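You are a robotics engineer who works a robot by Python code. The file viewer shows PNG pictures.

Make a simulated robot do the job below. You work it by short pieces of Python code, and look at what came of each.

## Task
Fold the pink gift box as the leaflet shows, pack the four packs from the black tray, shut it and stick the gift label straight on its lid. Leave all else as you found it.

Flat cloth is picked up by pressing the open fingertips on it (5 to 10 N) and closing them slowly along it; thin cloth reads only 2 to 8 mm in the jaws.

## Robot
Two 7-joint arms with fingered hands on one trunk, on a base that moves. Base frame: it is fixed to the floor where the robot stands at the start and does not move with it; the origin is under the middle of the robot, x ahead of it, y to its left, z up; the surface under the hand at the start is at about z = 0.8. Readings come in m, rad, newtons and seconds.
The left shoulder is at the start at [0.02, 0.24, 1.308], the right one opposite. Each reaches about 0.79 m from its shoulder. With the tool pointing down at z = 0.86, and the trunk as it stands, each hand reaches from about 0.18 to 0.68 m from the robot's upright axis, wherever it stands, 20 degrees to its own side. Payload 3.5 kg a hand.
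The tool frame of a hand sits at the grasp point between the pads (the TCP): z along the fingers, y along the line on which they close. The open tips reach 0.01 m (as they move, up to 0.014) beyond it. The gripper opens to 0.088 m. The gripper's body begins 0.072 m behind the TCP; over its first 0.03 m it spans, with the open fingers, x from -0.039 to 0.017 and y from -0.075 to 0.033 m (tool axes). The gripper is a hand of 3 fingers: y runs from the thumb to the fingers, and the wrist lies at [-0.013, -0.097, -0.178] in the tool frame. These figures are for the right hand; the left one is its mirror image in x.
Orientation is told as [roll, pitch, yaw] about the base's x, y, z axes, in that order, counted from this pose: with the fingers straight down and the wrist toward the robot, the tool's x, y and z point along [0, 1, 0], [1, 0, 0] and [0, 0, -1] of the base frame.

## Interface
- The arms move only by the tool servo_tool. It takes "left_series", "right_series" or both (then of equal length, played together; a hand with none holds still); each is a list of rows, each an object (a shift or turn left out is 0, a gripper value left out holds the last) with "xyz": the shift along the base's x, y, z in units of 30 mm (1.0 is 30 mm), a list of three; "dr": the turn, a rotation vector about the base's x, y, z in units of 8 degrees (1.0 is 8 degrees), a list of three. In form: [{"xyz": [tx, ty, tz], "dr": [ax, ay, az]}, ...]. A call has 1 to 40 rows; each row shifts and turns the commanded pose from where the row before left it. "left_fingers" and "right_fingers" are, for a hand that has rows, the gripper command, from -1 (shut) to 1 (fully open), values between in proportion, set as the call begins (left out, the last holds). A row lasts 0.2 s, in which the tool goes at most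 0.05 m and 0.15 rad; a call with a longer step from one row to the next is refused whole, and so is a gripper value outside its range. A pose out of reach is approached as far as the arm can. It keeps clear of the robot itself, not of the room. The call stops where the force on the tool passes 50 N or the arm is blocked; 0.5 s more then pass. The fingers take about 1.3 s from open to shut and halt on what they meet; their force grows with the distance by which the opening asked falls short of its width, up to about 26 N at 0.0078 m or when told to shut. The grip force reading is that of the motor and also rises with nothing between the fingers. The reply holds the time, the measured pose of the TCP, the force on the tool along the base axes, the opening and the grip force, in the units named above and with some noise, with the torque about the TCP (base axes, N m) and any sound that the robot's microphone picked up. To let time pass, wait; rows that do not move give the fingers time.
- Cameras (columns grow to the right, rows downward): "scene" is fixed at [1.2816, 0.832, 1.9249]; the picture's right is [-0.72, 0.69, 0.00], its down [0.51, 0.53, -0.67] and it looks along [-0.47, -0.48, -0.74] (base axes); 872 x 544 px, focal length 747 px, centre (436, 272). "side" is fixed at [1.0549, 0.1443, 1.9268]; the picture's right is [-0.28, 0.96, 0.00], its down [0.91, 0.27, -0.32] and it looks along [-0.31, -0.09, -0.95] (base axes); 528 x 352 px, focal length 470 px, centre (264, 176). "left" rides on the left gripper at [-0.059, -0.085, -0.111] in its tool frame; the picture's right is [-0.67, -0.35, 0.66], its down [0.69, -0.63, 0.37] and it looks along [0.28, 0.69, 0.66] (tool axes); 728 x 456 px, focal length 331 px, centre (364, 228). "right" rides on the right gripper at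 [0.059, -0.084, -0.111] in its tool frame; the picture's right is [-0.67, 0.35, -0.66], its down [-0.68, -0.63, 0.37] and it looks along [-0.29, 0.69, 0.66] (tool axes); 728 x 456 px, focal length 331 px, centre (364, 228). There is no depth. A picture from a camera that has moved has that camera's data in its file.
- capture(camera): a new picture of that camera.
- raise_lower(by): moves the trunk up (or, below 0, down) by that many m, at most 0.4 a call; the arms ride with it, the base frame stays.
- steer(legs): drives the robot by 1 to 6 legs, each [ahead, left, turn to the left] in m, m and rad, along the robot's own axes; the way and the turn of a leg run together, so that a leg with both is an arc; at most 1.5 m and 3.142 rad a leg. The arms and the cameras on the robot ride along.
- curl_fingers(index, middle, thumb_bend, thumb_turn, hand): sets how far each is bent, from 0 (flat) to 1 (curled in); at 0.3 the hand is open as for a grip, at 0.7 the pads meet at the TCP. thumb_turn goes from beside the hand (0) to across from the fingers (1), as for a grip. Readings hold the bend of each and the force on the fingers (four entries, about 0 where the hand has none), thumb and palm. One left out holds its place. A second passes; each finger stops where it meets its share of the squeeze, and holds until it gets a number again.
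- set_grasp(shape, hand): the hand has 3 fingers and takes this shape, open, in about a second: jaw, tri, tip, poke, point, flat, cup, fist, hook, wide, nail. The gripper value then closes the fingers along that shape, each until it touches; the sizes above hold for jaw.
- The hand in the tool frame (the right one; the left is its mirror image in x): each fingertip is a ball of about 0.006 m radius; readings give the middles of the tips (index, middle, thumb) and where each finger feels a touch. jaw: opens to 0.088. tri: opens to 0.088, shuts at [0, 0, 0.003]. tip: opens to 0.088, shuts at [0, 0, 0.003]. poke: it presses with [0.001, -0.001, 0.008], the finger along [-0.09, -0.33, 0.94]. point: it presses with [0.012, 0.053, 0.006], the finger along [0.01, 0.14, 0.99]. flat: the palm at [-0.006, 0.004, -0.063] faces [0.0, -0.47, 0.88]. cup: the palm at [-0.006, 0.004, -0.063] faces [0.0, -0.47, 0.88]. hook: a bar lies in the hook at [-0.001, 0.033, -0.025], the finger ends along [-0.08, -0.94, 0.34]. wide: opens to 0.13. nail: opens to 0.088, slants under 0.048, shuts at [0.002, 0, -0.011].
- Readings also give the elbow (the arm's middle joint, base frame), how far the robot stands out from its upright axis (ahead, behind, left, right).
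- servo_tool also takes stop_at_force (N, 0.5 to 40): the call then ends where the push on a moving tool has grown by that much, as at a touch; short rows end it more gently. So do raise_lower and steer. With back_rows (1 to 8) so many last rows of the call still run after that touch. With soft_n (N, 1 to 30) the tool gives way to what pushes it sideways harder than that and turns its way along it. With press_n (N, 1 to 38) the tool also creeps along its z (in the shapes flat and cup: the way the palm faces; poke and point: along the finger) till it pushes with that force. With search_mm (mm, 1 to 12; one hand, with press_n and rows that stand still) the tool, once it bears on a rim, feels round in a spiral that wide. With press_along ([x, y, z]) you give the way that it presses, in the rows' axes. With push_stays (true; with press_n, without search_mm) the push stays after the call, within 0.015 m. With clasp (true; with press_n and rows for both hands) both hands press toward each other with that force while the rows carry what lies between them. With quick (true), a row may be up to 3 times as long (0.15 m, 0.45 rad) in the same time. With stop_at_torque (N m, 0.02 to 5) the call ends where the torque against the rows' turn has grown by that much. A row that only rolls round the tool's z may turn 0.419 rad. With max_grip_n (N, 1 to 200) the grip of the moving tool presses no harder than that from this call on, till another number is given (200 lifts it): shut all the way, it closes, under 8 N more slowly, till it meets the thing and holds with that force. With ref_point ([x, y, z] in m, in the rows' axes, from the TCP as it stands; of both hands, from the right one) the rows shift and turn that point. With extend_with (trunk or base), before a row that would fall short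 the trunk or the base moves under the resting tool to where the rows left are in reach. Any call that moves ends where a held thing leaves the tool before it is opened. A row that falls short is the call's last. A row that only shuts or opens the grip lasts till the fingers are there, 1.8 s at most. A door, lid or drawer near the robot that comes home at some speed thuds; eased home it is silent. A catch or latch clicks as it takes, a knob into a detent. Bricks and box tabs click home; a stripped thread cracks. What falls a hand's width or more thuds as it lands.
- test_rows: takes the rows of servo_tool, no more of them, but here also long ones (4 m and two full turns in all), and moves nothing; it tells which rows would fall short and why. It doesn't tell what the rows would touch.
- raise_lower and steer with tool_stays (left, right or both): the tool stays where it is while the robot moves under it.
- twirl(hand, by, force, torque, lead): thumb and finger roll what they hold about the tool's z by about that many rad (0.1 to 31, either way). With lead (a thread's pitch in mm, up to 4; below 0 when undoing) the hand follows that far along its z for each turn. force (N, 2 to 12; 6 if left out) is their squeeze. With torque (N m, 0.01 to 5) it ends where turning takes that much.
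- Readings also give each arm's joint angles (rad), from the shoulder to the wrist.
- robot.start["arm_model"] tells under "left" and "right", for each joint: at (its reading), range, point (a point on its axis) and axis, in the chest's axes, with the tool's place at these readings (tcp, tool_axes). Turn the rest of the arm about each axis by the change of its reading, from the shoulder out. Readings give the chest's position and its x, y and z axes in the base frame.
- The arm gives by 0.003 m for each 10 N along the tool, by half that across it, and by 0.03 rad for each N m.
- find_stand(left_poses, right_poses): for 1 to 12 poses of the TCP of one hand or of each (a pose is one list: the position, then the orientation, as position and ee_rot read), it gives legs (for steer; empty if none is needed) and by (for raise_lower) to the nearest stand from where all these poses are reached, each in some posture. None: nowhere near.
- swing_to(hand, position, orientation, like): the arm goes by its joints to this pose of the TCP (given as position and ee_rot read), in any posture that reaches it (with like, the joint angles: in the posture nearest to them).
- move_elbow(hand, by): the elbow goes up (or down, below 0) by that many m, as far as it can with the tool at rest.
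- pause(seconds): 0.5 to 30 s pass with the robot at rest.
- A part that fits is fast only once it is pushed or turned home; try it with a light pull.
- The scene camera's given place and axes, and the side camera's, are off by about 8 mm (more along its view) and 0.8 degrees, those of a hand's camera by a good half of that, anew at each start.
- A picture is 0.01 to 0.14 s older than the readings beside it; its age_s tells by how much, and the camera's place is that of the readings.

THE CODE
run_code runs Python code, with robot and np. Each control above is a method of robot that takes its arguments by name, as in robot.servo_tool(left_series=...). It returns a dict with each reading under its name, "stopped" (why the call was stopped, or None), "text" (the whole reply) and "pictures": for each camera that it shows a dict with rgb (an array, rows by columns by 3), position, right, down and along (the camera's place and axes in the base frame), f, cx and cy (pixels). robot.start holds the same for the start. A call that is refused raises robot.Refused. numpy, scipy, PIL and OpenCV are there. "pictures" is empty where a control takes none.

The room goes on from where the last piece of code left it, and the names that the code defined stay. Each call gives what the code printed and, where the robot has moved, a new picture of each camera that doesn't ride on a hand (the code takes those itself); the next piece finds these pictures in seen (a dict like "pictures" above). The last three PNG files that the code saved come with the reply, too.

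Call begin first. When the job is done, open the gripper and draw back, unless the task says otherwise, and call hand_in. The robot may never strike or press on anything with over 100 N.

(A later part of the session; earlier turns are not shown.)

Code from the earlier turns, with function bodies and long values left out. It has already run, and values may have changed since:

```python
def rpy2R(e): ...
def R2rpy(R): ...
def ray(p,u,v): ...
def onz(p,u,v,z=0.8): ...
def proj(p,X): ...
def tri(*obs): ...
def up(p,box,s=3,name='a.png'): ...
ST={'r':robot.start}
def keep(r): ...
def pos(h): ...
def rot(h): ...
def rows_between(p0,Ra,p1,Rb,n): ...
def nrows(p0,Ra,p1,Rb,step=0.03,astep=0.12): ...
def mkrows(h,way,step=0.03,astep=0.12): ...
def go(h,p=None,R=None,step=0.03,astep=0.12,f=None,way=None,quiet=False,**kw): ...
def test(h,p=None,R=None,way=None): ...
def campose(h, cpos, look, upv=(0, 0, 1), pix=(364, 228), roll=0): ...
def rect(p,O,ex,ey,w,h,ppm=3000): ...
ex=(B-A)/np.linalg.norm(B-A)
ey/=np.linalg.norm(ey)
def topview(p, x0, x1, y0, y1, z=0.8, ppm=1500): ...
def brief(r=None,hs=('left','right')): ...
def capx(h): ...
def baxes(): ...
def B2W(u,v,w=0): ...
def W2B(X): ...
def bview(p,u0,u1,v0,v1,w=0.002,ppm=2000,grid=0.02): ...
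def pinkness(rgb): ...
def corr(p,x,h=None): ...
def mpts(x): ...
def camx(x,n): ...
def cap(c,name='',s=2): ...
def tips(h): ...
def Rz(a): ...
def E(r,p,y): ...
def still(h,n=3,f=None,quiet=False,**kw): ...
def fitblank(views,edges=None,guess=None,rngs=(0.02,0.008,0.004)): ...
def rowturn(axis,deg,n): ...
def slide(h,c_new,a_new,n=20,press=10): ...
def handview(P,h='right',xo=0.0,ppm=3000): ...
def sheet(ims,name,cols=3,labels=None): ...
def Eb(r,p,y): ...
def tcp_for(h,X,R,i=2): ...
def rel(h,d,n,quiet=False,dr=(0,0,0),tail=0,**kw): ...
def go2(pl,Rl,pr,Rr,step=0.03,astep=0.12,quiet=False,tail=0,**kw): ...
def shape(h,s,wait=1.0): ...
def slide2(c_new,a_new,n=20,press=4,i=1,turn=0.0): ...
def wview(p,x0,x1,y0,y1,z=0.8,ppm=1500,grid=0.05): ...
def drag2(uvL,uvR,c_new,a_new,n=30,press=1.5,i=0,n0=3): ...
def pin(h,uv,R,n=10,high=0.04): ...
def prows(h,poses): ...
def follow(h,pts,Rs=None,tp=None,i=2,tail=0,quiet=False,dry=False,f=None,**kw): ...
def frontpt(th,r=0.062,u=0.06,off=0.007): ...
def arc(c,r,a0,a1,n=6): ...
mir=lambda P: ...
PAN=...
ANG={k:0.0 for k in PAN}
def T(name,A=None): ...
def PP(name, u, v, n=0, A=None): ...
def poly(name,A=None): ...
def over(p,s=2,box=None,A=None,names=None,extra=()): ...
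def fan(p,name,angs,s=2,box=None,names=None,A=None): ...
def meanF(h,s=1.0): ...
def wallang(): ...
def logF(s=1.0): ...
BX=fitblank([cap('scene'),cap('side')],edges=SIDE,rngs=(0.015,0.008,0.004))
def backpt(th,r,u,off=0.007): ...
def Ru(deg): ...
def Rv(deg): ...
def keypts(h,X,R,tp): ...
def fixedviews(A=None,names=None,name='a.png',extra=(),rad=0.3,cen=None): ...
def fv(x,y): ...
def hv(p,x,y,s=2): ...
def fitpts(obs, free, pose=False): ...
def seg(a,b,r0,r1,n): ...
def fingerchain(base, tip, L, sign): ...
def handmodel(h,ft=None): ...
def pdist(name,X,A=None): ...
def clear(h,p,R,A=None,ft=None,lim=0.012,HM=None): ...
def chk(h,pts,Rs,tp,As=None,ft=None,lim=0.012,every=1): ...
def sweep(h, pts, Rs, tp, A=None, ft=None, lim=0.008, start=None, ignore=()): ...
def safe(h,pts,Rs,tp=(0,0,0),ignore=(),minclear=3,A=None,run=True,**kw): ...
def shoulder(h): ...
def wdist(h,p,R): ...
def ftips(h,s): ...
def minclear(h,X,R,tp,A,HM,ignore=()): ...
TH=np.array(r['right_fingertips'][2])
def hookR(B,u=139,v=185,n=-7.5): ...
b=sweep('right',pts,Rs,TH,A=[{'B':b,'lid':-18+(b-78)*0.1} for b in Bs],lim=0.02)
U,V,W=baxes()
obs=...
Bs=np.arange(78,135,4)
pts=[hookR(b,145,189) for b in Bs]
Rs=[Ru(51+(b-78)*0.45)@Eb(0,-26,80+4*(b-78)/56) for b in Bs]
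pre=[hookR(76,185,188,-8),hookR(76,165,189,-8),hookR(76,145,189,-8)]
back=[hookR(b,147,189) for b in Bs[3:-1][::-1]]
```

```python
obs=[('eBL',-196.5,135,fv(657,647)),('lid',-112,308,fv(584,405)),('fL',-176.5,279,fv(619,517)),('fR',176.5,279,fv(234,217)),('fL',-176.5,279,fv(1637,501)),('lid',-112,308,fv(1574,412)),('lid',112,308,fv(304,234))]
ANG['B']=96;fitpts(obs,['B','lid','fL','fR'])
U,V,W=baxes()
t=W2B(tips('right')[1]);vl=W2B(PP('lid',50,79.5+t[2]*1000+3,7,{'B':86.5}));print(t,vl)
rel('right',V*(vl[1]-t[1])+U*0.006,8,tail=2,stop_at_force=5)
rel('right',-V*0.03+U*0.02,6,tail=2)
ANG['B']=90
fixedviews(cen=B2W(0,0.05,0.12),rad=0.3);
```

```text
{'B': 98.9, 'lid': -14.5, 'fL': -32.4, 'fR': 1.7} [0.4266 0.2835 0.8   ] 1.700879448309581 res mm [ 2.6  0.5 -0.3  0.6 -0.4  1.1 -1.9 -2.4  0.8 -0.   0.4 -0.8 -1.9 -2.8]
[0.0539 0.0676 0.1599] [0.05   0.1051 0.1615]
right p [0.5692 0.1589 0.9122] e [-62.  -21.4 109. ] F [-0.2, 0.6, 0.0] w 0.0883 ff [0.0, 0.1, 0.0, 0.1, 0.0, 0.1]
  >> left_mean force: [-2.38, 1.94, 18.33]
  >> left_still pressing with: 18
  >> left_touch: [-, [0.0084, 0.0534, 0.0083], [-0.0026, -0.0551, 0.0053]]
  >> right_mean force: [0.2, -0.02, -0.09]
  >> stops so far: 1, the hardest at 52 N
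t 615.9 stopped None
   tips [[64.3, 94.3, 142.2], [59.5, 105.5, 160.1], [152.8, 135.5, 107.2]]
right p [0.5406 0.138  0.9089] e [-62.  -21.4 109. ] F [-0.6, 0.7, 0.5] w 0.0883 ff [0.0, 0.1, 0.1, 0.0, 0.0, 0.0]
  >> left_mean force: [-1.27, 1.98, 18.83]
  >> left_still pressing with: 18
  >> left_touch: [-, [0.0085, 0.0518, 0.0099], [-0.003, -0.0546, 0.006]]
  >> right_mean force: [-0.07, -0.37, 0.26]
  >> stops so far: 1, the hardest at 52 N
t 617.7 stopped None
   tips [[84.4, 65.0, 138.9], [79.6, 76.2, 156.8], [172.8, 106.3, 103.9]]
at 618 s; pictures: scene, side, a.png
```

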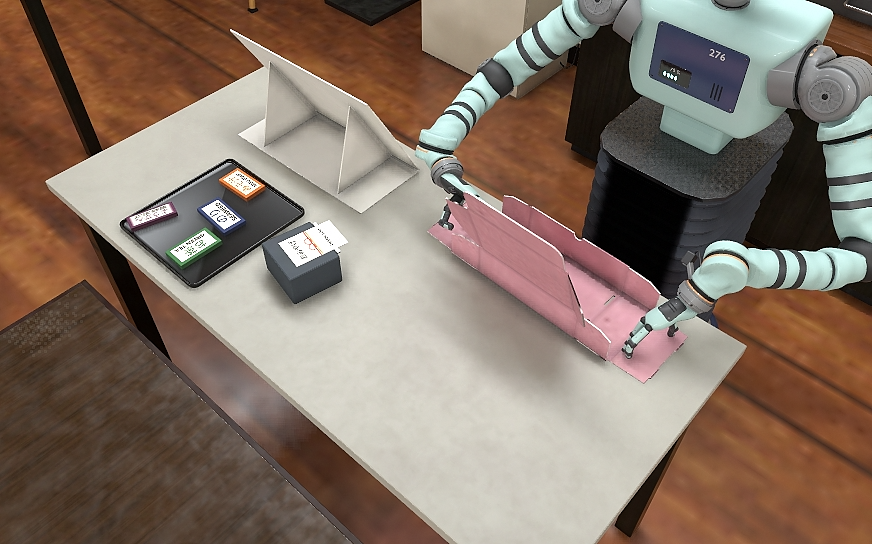

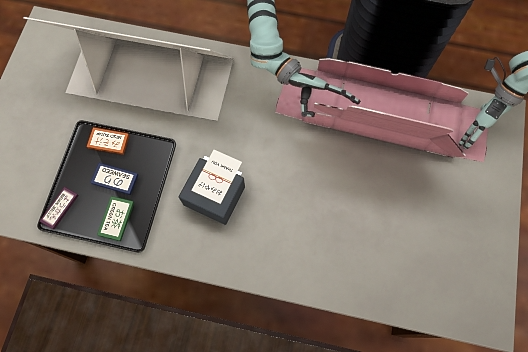

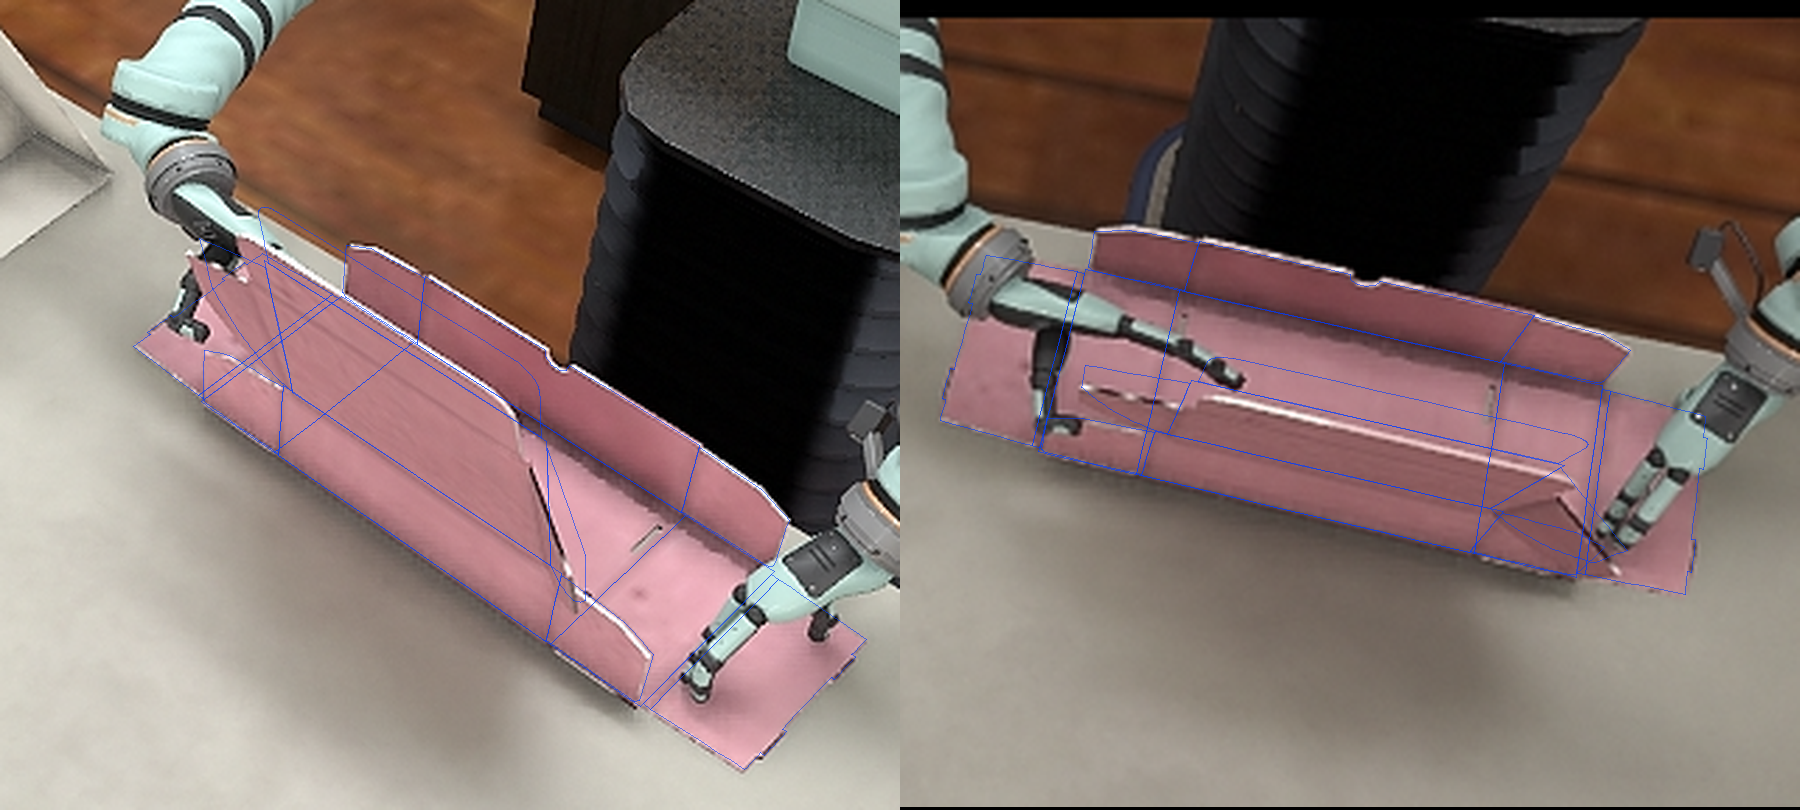

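```python
ANG['B']=88;ANG['lid']=-18
LEAF=(np.array([0.5413,-0.1249,1.075]),ex.copy(),ey.copy())
def leafdist(X):
    O,a,b=LEAF;n=np.cross(a,b);Y=np.atleast_2d(X)-O;s,t,d=Y@a,Y@b,Y@n
    return np.sqrt(np.maximum(0,np.maximum(-0.008-s,s-0.435))**2+np.maximum(0,np.maximum(0.0-t,t-0.33))**2+d**2)-0.003
def boxdist(X,c,half,yaw):
    Y=np.abs((np.atleast_2d(X)-c)@Rz(yaw))-half;return np.linalg.norm(np.maximum(Y,0),axis=1)+np.minimum(Y.max(1),0)
OBST={'leaflet':leafdist,'disp':lambda X:boxdist(X,np.array([0.755,-0.075,0.845]),np.array([0.075,0.06,0.045]),np.radians(-8))}
def clear(h,p,R,A=None,ft=None,lim=0.012,HM=None):
    HM=HM or handmodel(h,ft);out=[]
    keys=list(HM);X=np.concatenate([HM[k][0] for k in keys])@R.T+p;r=np.concatenate([HM[k][1] for k in keys]);lab=np.concatenate([[k]*len(HM[k][1]) for k in keys])
    for name in list(PAN)+['table']+list(OBST):
        d=(X[:,2]-0.8 if name=='table' else OBST[name](X) if name in OBST else pdist(name,X,A))-r
        if d.min()>=lim: continue
        for k in keys:
            m=d[lab==k].min()
            if m<lim: out.append(f'{k}-{name}:{m*1000:.0f}')
    return out
def armleaf(h):
    w=pos(h)+rot(h)@np.array([0.013 if h=='left' else -0.013,-0.097,-0.178]);e=np.array(ST['r'][h+'_elbow'])
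    return round(float(min(leafdist(np.linspace(w,e,12)).min(),leafdist(np.linspace(shoulder(h),e,12)).min())-0.045),3)
print(armleaf('right'))
safe('right',[B2W(0.205,0.09,0.115),B2W(0.21,0.03,0.14),B2W(0.21,-0.03,0.16)],[rot('right'),Ru(30)@Eb(0,-22,70),Eb(0,-20,40)],tp=TH);print(armleaf('right'))
shape('right','point',1.5);PTR=np.array(ST['r']['right_fingertips'][0])
Rq=Eb(0,-2,-70)
safe('left',[B2W(-0.238,0.0,0.06),B2W(-0.16,0.0,0.07),B2W(-0.04,-0.005,0.06),B2W(-0.04,-0.005,0.04)],[rot('left'),Eb(0,-2,-60),Rq,Rq],ignore=('IL','spL','SL','table'),quiet=True)
pin('left',(-0.04,-0.005),Rq,n=16,high=0.04)
def earpath(name,angs,zs,r=60,off=7):
    s=1 if name[-1]=='R' else -1;f=-1 if name[1]=='F' else 1
    return [PP(name,s*(121+r),f*(79.5+z),-off,{name:a}) for a,z in zip(angs,zs)]
ea=np.arange(-10,136,5);ez=np.interp(ea,[0,135],[48,18])
pts=earpath('eFR',ea,ez);Rs=[Eb(0,-22,y) for y in np.interp(ea,[-10,135],[20,95])]
print(sweep('right',pts,Rs,PTR,A=[{'eFR':max(a,0)} for a in ea],lim=0.012))
follow('right',pts,Rs,tp=PTR,dry=True)
```

```text
0.052
11 every row is in reach
right p [0.4218 0.0887 0.9583] e [  0.4 -20.2  41.8] F [-0.4, 0.3, 0.3] w 0.0882 ff [0.0, 0.0, 0.0, 0.1, 0.0, 0.1]
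  >> left_still pressing with: 18
  >> left_touch: [-, [0.008, 0.053, 0.0098], [-0.003, -0.0551, 0.0053]]
  >> stops so far: 1, the hardest at 52 N
t 623.0 stopped None
   tips [[142.7, 35.2, 205.8], [152.6, 54.4, 205.4], [209.0, -30.5, 160.7]]
0.176
11 every row is in reach
left p [0.42   0.3224 0.8096] e [  0.3  -2.1 -68. ] F [-0.6, 2.3, 15.4] w 0.0817 ff [0.1, 9.3, 0.1, 0.1, 6.1, 0.0]
  >> left_mean force: [-0.03, 0.28, 11.66]
  >> left_still pressing with: 16
  >> left_touch: [-, [0.0082, 0.0525, 0.0095], [-0.0013, -0.0534, 0.0054]]
  >> right_mean force: [0.09, -0.03, -0.1]
  >> stops so far: 1, the hardest at 52 N
t 634.4 stopped None
{'index-eFR': (0.0, 2), 'index-base': (10.0, 29), 'index-table': (12.0, 29)}
34 every row is in reach
at 635 s; pictures: scene, side
```

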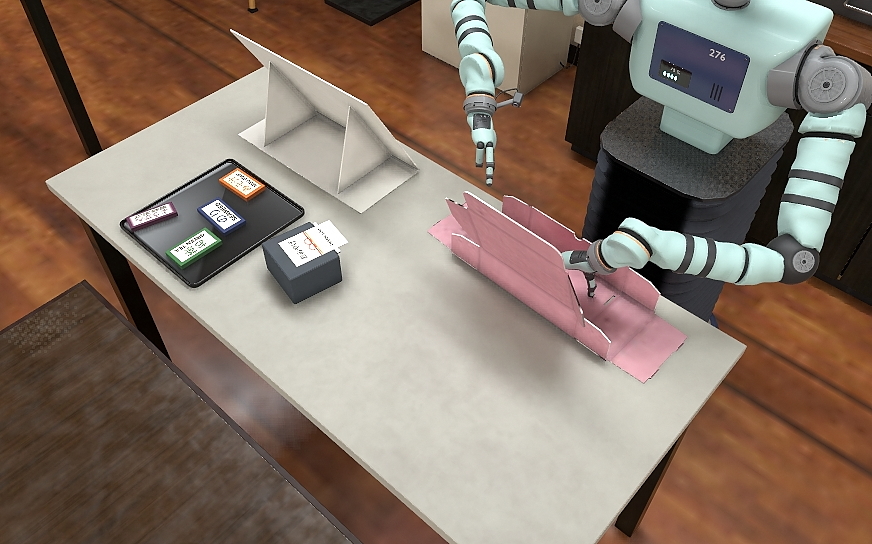

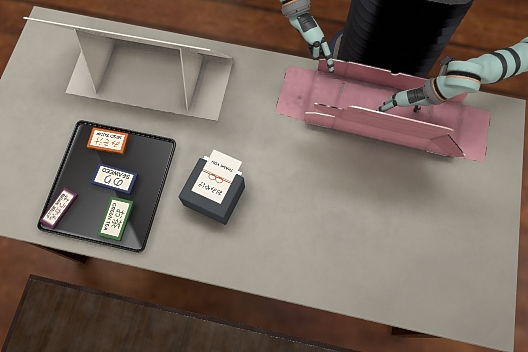

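```python
import inspect
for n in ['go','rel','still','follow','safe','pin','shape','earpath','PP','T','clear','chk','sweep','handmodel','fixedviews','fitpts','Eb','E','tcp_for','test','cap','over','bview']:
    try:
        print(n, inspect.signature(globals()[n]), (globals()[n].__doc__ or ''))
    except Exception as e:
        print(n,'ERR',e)
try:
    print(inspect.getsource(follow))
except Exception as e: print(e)
print(ANG, BX, PTR)
print(pos('right'),pos('left'))
```

```text
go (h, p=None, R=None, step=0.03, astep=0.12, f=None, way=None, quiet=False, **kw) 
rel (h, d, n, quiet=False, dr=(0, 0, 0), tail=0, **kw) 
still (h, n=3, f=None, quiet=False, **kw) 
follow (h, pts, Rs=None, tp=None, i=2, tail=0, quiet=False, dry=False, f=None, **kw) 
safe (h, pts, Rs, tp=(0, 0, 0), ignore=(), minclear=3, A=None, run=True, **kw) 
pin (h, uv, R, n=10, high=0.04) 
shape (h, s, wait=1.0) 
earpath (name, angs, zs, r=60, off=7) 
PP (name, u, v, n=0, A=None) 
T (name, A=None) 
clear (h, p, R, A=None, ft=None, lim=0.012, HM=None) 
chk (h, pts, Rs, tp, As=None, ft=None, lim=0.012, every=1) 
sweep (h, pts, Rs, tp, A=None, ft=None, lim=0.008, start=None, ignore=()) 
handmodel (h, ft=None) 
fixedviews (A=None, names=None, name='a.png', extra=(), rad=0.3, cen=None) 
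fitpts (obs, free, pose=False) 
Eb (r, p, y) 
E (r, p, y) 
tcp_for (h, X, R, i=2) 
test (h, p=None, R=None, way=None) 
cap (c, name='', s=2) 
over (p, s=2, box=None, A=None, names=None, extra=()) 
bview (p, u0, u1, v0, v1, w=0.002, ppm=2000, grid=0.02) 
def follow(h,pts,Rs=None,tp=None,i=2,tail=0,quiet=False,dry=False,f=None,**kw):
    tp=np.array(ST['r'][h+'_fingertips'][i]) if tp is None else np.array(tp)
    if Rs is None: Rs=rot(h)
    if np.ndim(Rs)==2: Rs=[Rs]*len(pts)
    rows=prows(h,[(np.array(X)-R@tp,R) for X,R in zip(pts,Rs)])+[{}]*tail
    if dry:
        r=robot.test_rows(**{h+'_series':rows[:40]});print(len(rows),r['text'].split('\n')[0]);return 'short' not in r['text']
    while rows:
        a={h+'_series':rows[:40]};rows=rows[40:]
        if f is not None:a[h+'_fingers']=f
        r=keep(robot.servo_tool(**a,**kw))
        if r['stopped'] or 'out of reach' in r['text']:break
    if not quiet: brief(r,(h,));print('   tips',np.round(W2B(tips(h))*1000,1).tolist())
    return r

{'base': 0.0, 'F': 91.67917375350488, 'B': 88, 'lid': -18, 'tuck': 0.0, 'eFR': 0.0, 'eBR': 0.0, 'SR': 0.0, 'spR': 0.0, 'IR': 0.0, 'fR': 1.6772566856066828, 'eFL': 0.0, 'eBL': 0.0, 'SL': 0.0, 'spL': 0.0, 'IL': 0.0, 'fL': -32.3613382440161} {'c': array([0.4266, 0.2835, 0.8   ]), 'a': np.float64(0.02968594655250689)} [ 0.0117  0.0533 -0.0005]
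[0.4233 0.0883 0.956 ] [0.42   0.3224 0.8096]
at 635 s; pictures: none, as the robot has not moved
```

```python
print(PAN)
fixedviews()
```

```text
{'base': (None, None, None, [(-124.5, -79.5), (124.5, -79.5), (124.5, 79.5), (-124.5, 79.5)]), 'F': ('base', (0, -79.5), (0, -1), [(-121, -79.5), (121, -79.5), (121, -152.5), (np.float64(11.0), np.float64(-152.5)), (np.float64(8.899186938124423), np.float64(-146.0343622247828)), (np.float64(3.399186938124422), np.float64(-142.0383783207533)), (np.float64(-3.3991869381244206), np.float64(-142.0383783207533)), (np.float64(-8.899186938124421), np.float64(-146.0343622247828)), (np.float64(-11.0), np.float64(-152.5)), (-121, -152.5)]), 'B': ('base', (0, 79.5), (0, 1), [(-121, 79.5), (121, 79.5), (121, 152.5), (-121, 152.5)]), 'lid': ('B', (0, 152.5), (0, 1), [(-112, 152.5), (112, 152.5), (112, 308), (-112, 308)]), 'tuck': ('lid', (0, 308), (0, 1), [(-108, 308), (108, 308), (np.float64(108.0), np.float64(357.0)), (np.float64(107.11901729331277), np.float64(362.56230589874906)), (np.float64(104.56230589874906), np.float64(367.5801345412645)), (np.float64(100.58013454126451), np.float64(371.56230589874906)), (np.float64(95.56230589874906), np.float64(374.11901729331277)), (np.float64(90.0), np.float64(375.0)), (np.float64(-90.0), np.float64(375.0)), (np.float64(-95.56230589874906), np.float64(374.11901729331277)), (np.float64(-100.58013454126451), np.float64(371.56230589874906)), (np.float64(-104.56230589874906), np.float64(367.5801345412645)), (np.float64(-107.11901729331277), np.float64(362.56230589874906)), (np.float64(-108.0), np.float64(357.0))]), 'eFR': ('F', (121, 0), (1, 0), [(121, -81), (193, -81), (196.5, -85), (196.5, -135), (172, -147), (121, -150.5)]), 'eBR': ('B', (121, 0), (1, 0), [(121, 81), (193, 81), (196.5, 85),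 (196.5, 135), (172, 147), (121, 150.5)]), 'SR': ('base', (124.5, 0), (1, 0), [(124.5, -79.5), (198, -79.5), (198, 79.5), (124.5, 79.5)]), 'spR': ('SR', (198, 0), (1, 0), [(198, -76), (204, -76), (204, 76), (198, 76)]), 'IR': ('spR', (204, 0), (1, 0), [(204, -76), (275, -73), (275, -55), (278, -55), (278, -29), (275, -29), (275, 29), (278, 29), (278, 55), (275, 55), (275, 73), (204, 76)]), 'fR': ('lid', (112, 0), (1, 0), [(112, 153), (125, 156), (140, 166), (155, 182), (168, 204), (176.5, 222), (176.5, 279), (112, 300)]), 'eFL': ('F', (-121, 0), (-1, 0), [(-121, -81), (-193, -81), (-196.5, -85), (-196.5, -135), (-172, -147), (-121, -150.5)]), 'eBL': ('B', (-121, 0), (-1, 0), [(-121, 81), (-193, 81), (-196.5, 85), (-196.5, 135), (-172, 147), (-121, 150.5)]), 'SL': ('base', (-124.5, 0), (-1, 0), [(-124.5, -79.5), (-198, -79.5), (-198, 79.5), (-124.5, 79.5)]), 'spL': ('SL', (-198, 0), (-1, 0), [(-198, -76), (-204, -76), (-204, 76), (-198, 76)]), 'IL': ('spL', (-204, 0), (-1, 0), [(-204, -76), (-275, -73), (-275, -55), (-278, -55), (-278, -29), (-275, -29), (-275, 29), (-278, 29), (-278, 55), (-275, 55), (-275, 73), (-204, 76)]), 'fL': ('lid', (-112, 0), (-1, 0), [(-112, 153), (-125, 156), (-140, 166), (-155, 182), (-168, 204), (-176.5, 222), (-176.5, 279), (-112, 300)])}
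at 637 s; pictures: a.png
```

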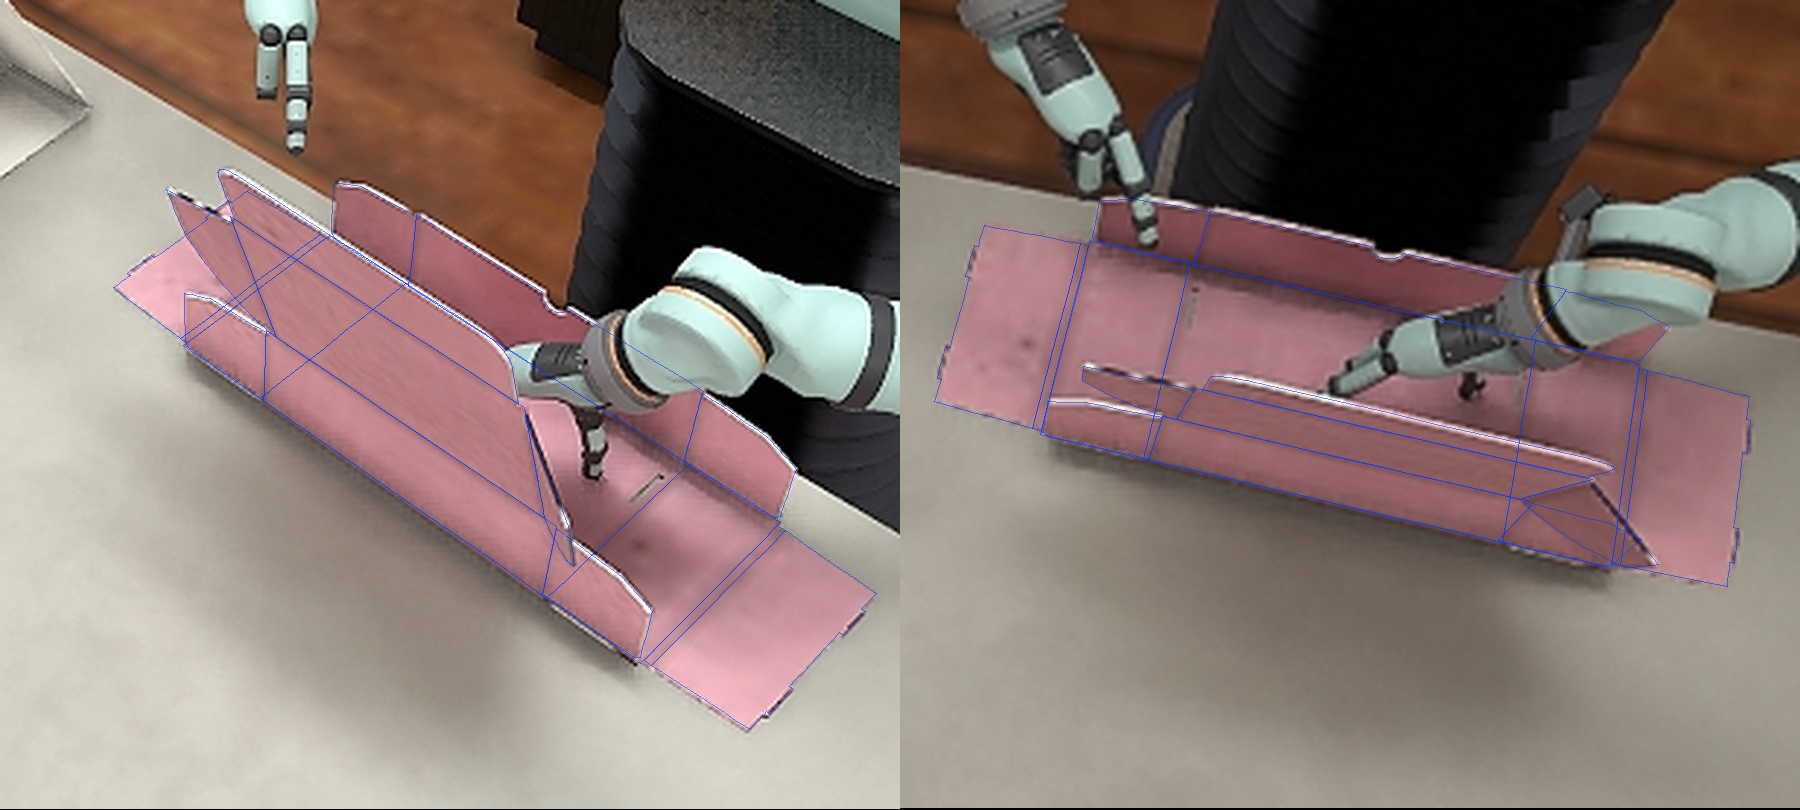

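```python
print(np.round(W2B(np.array(pts))*1000)[[0,1,5,10,15,20,-1]], len(pts), len(Rs))
print(np.round(W2B(tips('right'))*1000))
```

```text
[[179. -95.  49.]
 [180. -90.  49.]
 [181. -69.  45.]
 [171. -45.  39.]
 [153. -27.  33.]
 [128. -19.  27.]
 [ 84. -32.  18.]] 30 30
[[154.  21. 175.]
 [215. -21. 199.]
 [173.  -6. 187.]]
at 637 s; pictures: none, as the robot has not moved
```

```python
safe('right',[B2W(0.179,-0.105,0.15),B2W(0.179,-0.103,0.09),pts[0]],[Rs[0]]*3,tp=PTR)
log=[]
for k in range(1,15,3):
    r=follow('right',pts[k:k+3],Rs[k:k+3],tp=PTR,quiet=True,tail=2)
    print(ea[k+2],np.round(W2B(tips('right'))[0]*1000,1),np.round(r['right_wrist_force'],2),r['right_finger forces'],r['stopped'],'out of reach' in r['text'])
fixedviews({'eFR':ea[15]})
```

```text
7 right hand would fall short: row 3, 4 (row 3: joint 4 at its end (1 is at the shoulder); short by 0.034 m and 0.087 rad; another posture of the arm reaches the last pose; with extend_with the robot looks for a place from which the rows are in reach)
Traceback (most recent call last):
  File "code77", line 1, in <module>
    safe('right',[B2W(0.179,-0.105,0.15),B2W(0.179,-0.103,0.09),pts[0]],[Rs[0]]*3,tp=PTR)
    ~~~~^^^^^^^^^^^^^^^^^^^^^^^^^^^^^^^^^^^^^^^^^^^^^^^^^^^^^^^^^^^^^^^^^^^^^^^^^^^^^^^^^
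  File "code60", line 25, in safe
    if not follow(h,pts,Rs,tp=tp,dry=True): raise RuntimeError('out of reach')
                                            ^^^^^^^^^^^^^^^^^^^^^^^^^^^^^^^^^^
RuntimeError: out of reach
at 639 s; pictures: scene, side
```

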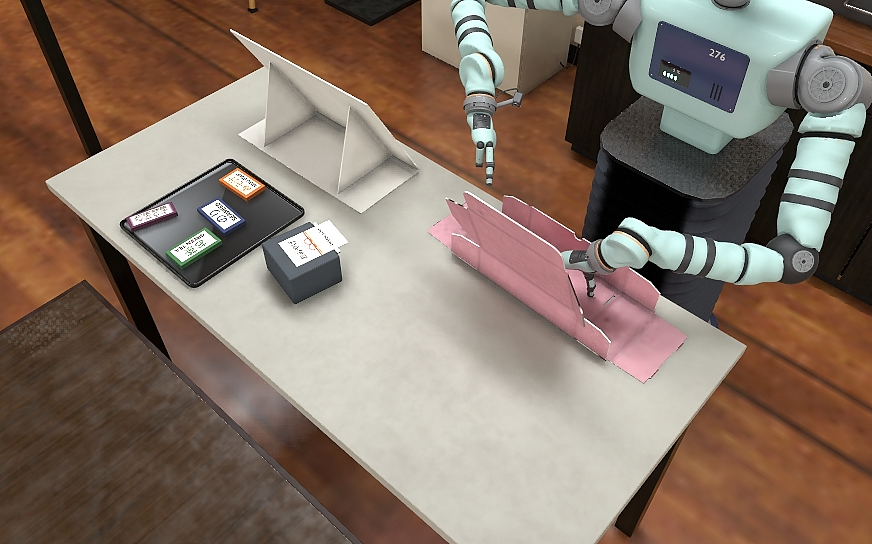

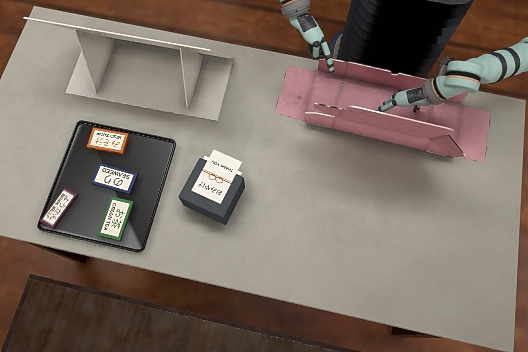

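```python
safe('right',[B2W(0.215,-0.02,0.10),B2W(0.235,-0.06,0.06),B2W(0.225,-0.105,0.05),B2W(0.19,-0.105,0.049),pts[0]],[Eb(0,-20,30)]+[Rs[0]]*4,tp=PTR)
log=[]
for k in range(1,15,3):
    r=follow('right',pts[k:k+3],Rs[k:k+3],tp=PTR,quiet=True,tail=2)
    print(ea[k+2],np.round(W2B(tips('right'))[0]*1000,1),np.round(r['right_wrist_force'],2),r['right_finger forces'],r['stopped'],'out of reach' in r['text'])
fixedviews({'eFR':ea[15]})
```

```text
9 every row is in reach
right p [0.2936 0.0731 0.8291] e [ -0.1 -22.   21.7] F [-0.2, 0.4, 0.3] w 0.0001 ff [0.0, 0.0, 0.0, 0.0, 0.0, 0.0]
  >> left_still pressing with: 16
  >> left_touch: [-, [0.0077, 0.0528, 0.0091], [-0.0032, -0.0548, 0.0061]]
  >> stops so far: 1, the hardest at 52 N
t 643.8 stopped None
   tips [[178.6, -96.9, 49.5], [221.7, -158.4, 71.4], [186.7, -129.5, 60.3]]
5 [180.9 -79.9  49.2] [-0.1 -0.2 -0.2] [0.3, 0.0, 0.0, 0.0, 0.0, 0.0] None False
20 [180.4 -64.2  41. ] [-0.7  0.7 -0.8] [0.8, 0.1, 0.0, 0.0, 0.0, 0.0] None False
35 [175.  -49.   42.1] [ 0.2 -0.3  0.8] [1.0, 0.0, 0.1, 0.0, 0.0, 0.0] None False
50 [166.7 -37.7  36.8] [ 0.3 -0.2  0.5] [0.8, 0.0, 0.0, 0.1, 0.0, 0.1] None False
65 [152.  -25.5  34.6] [-0.9  0.3  0.7] [0.5, 0.0, 0.0, 0.0, 0.0, 0.1] None False
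at 651 s; pictures: scene, side, a.png
```

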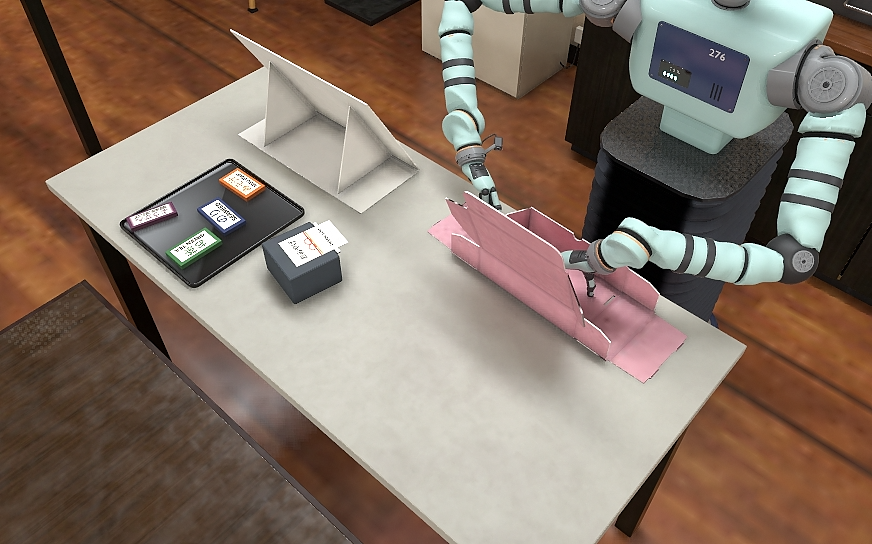

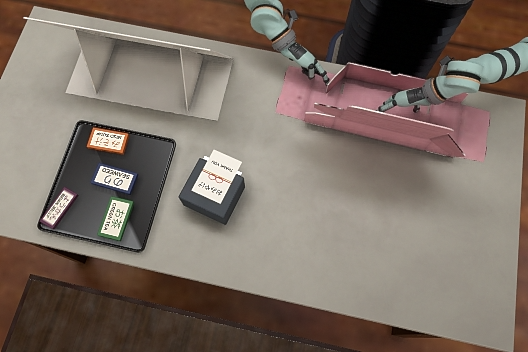

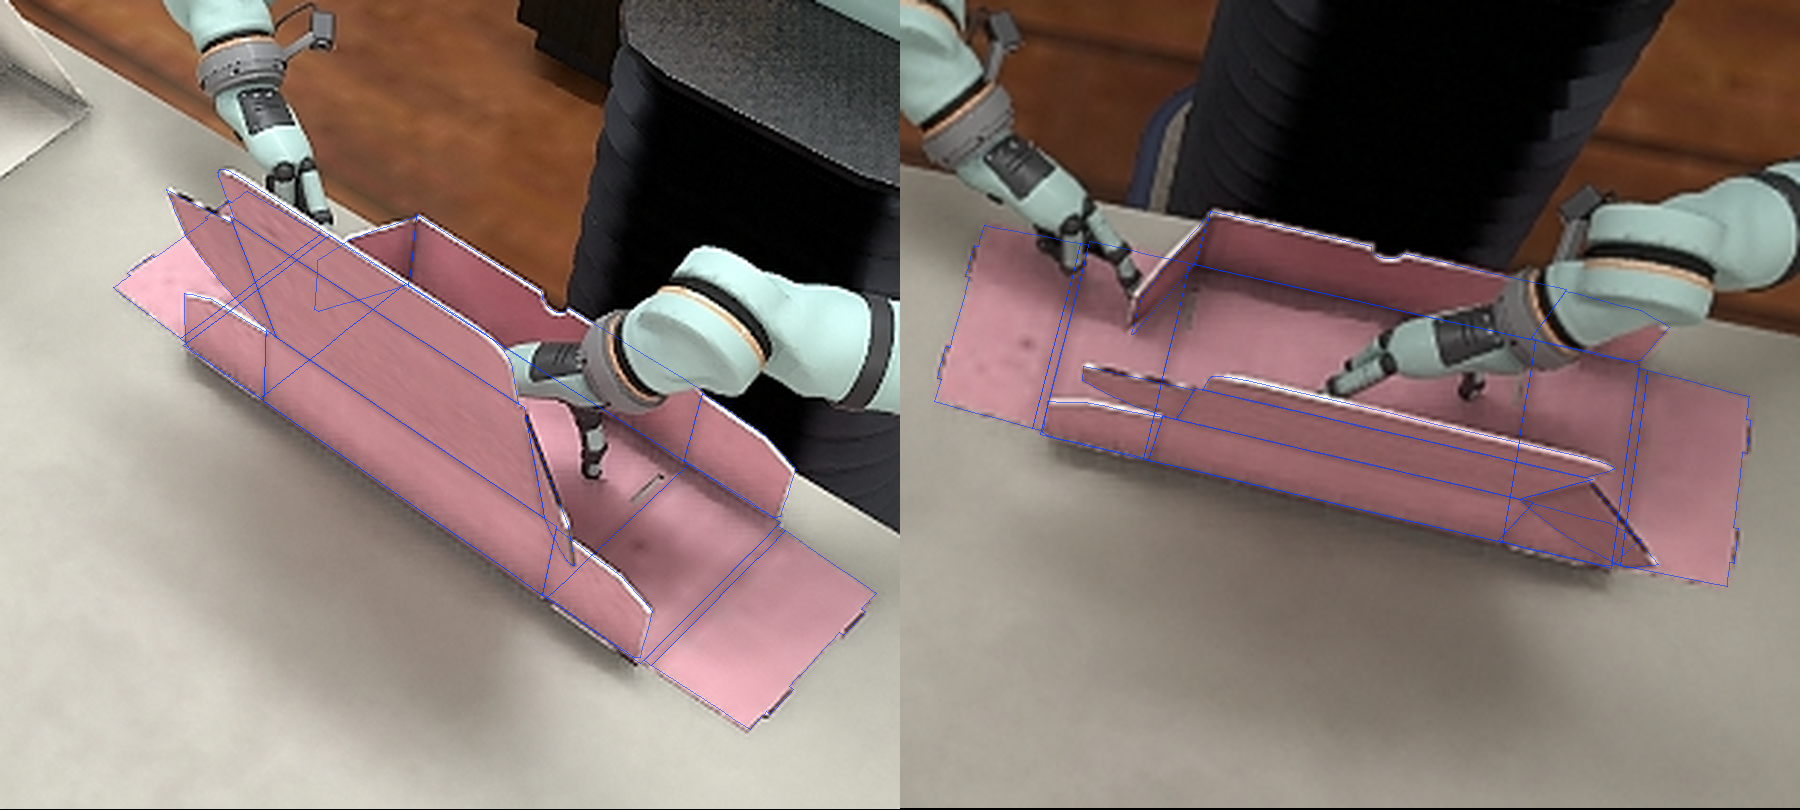

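```python
for k,k2 in ((16,20),(20,24),(24,27)):
    r=follow('right',pts[k:k2],Rs[k:k2],tp=PTR,quiet=True,tail=2)
    print(ea[k2-1],np.round(W2B(tips('right'))[0]*1000,1),np.round(r['right_wrist_force'],2),r['right_finger forces'],r['stopped'],'out of reach' in r['text'])
keep(robot.pause(seconds=1))
fixedviews({'eFR':ea[26]},name='b.png')
follow('right',pts[25:14:-1]+[B2W(0.17,-0.02,0.04)],Rs[25:14:-1]+[Rs[15]],tp=PTR)
fixedviews({'eFR':90})
```

```text
85 [134.4 -19.4  23.2] [0.5 0.3 1.1] [0.7, 0.1, 0.0, 0.0, 0.0, 0.0] None False
105 [111.3 -19.1  24.4] [-0.6 -0.7 -1. ] [0.7, 0.1, 0.0, 0.0, 0.1, 0.0] None False
120 [ 95.2 -22.8  17.9] [ 0.5 -0.9 -0.8] [0.8, 0.1, 0.0, 0.1, 0.0, 0.0] None False
right p [0.3984 0.0633 0.8221] e [ -0.3 -21.9  61. ] F [0.8, 0.1, -0.7] w 0.0001 ff [0.0, 0.0, 0.0, 0.0, 0.1, 0.1]
  >> left_still pressing with: 16
  >> left_touch: [-, [0.008, 0.052, 0.01], [-0.0029, -0.0553, 0.0059]]
  >> stops so far: 1, the hardest at 52 N
t 662.8 stopped None
   tips [[172.0, -20.2, 41.7], [243.1, -40.0, 64.5], [197.8, -39.8, 53.2]]
at 663 s; pictures: scene, side, b.png, a.png
```

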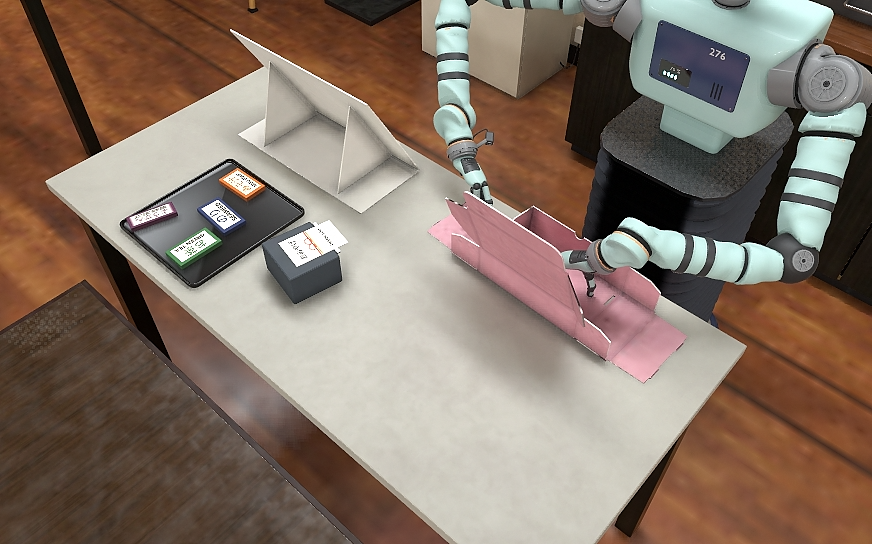

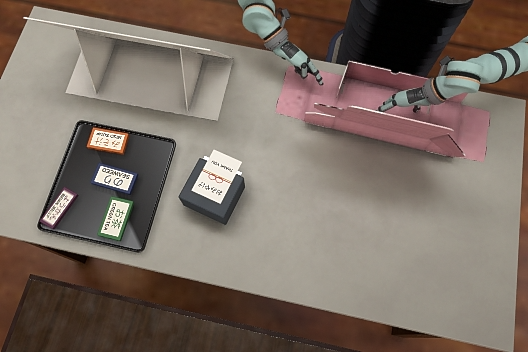

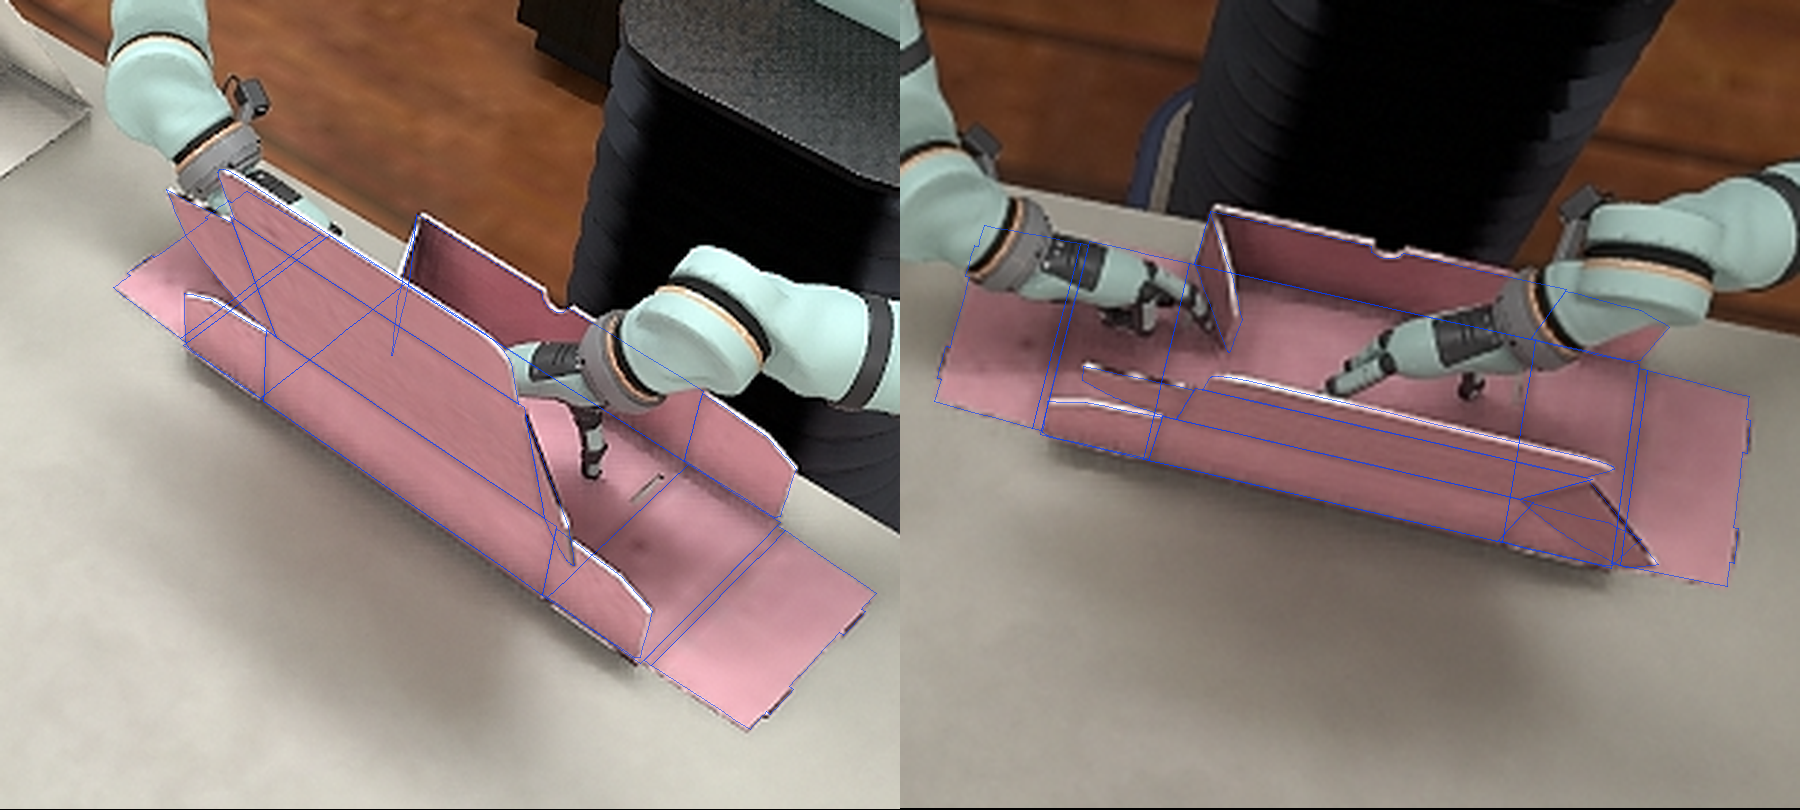

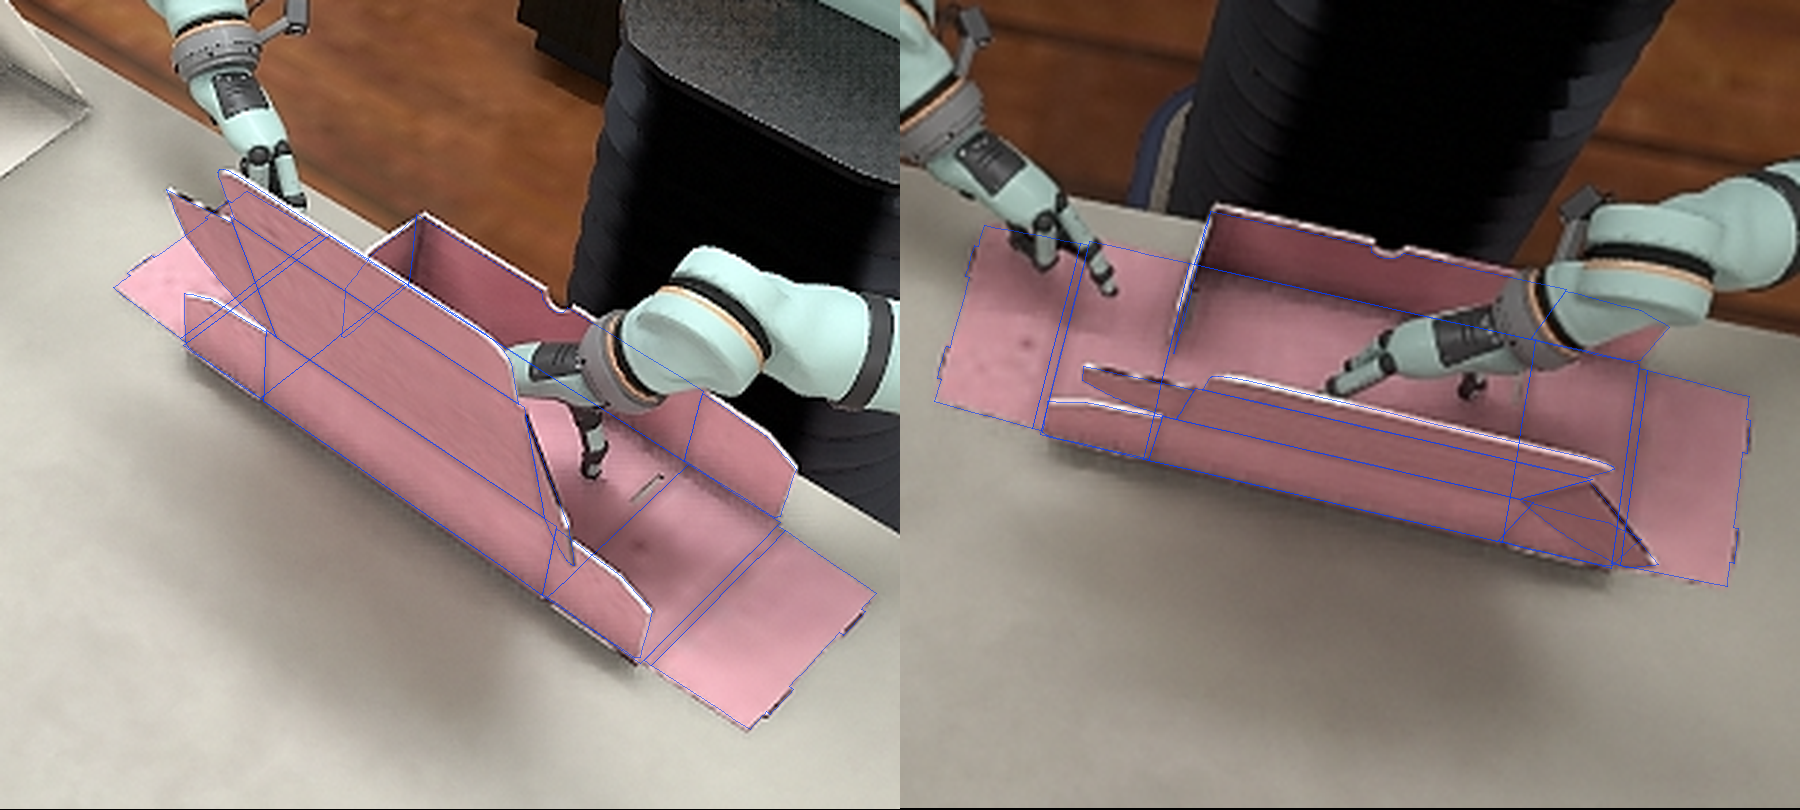

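```python
fitpts([('F',121,-150.5,fv(1214,207)),('F',121,-150.5,fv(421,213)),('F',0,-141.5,fv(1389,253))],['F'])
ANG['eFR']=90
ea=list(range(-10,126,5))
ez=np.interp(ea,[-10,60,125],[40,30,18])
ptsB=earpath('eBR',ea,ez)
print(np.round(W2B(np.array(ptsB))*1000)[[0,5,10,15,20,-1]])
for pit,y0,y1 in ((-35,115,70),(-30,110,75),(-35,105,75),(-25,105,75)):
    RsB=[Eb(0,pit,y) for y in np.interp(ea,[-10,125],[y0,y1])]
    st=(ptsB[0]-RsB[0]@PTR,RsB[0])
    print(pit,y0,y1,sweep('right',ptsB,RsB,PTR,A=[{'eBR':max(a,0)} for a in ea],start=st,lim=0.015))
    follow('right',[B2W(0.23,0.0,0.045),B2W(0.23,0.10,0.045)]+ptsB,[RsB[0]]*2+RsB,tp=PTR,dry=True)
```

```text
{'F': 87.4} [0.4266 0.2835 0.8   ] 1.700879448309581 res mm [-1.5 -0.6  0.2  0.1 -3.4 -0.3]
[[179.  98.  40.]
 [181.  72.  38.]
 [171.  47.  35.]
 [153.  29.  32.]
 [128.  20.  28.]
 [ 92.  27.  21.]]
-35 115 70 {'index-eBR': (1.0, 2), 'wrist-disp': (-16.0, 0), 'thumbbase-IR': (11.0, 21), 'wrist-leaflet': (12.0, 18), 'middle-SR': (7.0, 27), 'thumb-SR': (7.0, 27), 'middle-spR': (14.0, 20), 'thumb-spR': (12.0, 22), 'middle-IR': (15.0, 19), 'thumbbase-SR': (6.0, 27), 'thumbbase-spR': (10.0, 22), 'thumb-IR': (13.0, 21), 'thumbbase-table': (7.0, 27), 'middle-table': (9.0, 27), 'thumb-table': (9.0, 27), 'ring-IR': (11.0, 27), 'index-base': (12.0, 27), 'thumb-eFR': (10.0, 27), 'ring-table': (13.0, 27), 'index-table': (14.0, 27), 'thumb-base': (14.0, 27)}
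40 right hand would fall short: row 8, 9, 10, 11 (row 8: the arm is stretched; short by 0.01 m and 0.122 rad; another posture of the arm reaches the last pose; with extend_with the robot looks for a place from which the rows are in reach)
-30 110 75 {'index-eBR': (1.0, 2), 'wrist-disp': (7.0, 0), 'wrist-leaflet': (14.0, 16), 'thumb-SR': (12.0, 27), 'index-base': (12.0, 27), 'middle-SR': (13.0, 27), 'thumbbase-SR': (13.0, 27), 'thumb-eFR': (13.0, 26), 'index-table': (14.0, 27), 'thumb-table': (14.0, 27), 'middle-table': (14.0, 27), 'thumbbase-table': (14.0, 27)}
39 right hand would fall short: row 8, 9, 10 (row 8: the arm is stretched; short by 0.031 m and 0.0 rad; another posture of the arm reaches the last pose; with extend_with the robot looks for a place from which the rows are in reach)
-35 105 75 {'index-eBR': (1.0, 2), 'wrist-leaflet': (12.0, 16), 'thumbbase-IR': (11.0, 21), 'middle-SR': (7.0, 27), 'thumb-SR': (7.0, 27), 'middle-spR': (14.0, 20), 'thumb-spR': (12.0, 22), 'thumbbase-SR': (6.0, 27), 'thumbbase-spR': (10.0, 22), 'thumb-IR': (13.0, 21), 'thumbbase-table': (7.0, 27), 'middle-table': (9.0, 27), 'thumb-table': (9.0, 27), 'ring-IR': (11.0, 27), 'index-base': (12.0, 27), 'ring-table': (13.0, 27), 'thumb-eFR': (13.0, 26), 'index-table': (14.0, 27), 'thumb-base': (14.0, 27)}
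38 right hand would fall short: row 7, 8, 9 (row 7: the arm is stretched; short by 0.032 m and 0.0 rad; another posture of the arm reaches the last pose; with extend_with the robot looks for a place from which the rows are in reach)
-25 105 75 {'index-eBR': (1.0, 2), 'thumb-eBR': (14.0, 2), 'wrist-leaflet': (8.0, 15), 'index-base': (12.0, 27), 'thumb-eFR': (13.0, 26), 'index-table': (14.0, 27)}
38 right hand would fall short: row 7, 8, 9 (row 7: the arm is stretched; short by 0.006 m and 0.0 rad; another posture of the arm reaches the last pose; with extend_with the robot looks for a place from which the rows are in reach)
at 667 s; pictures: scene, side
```

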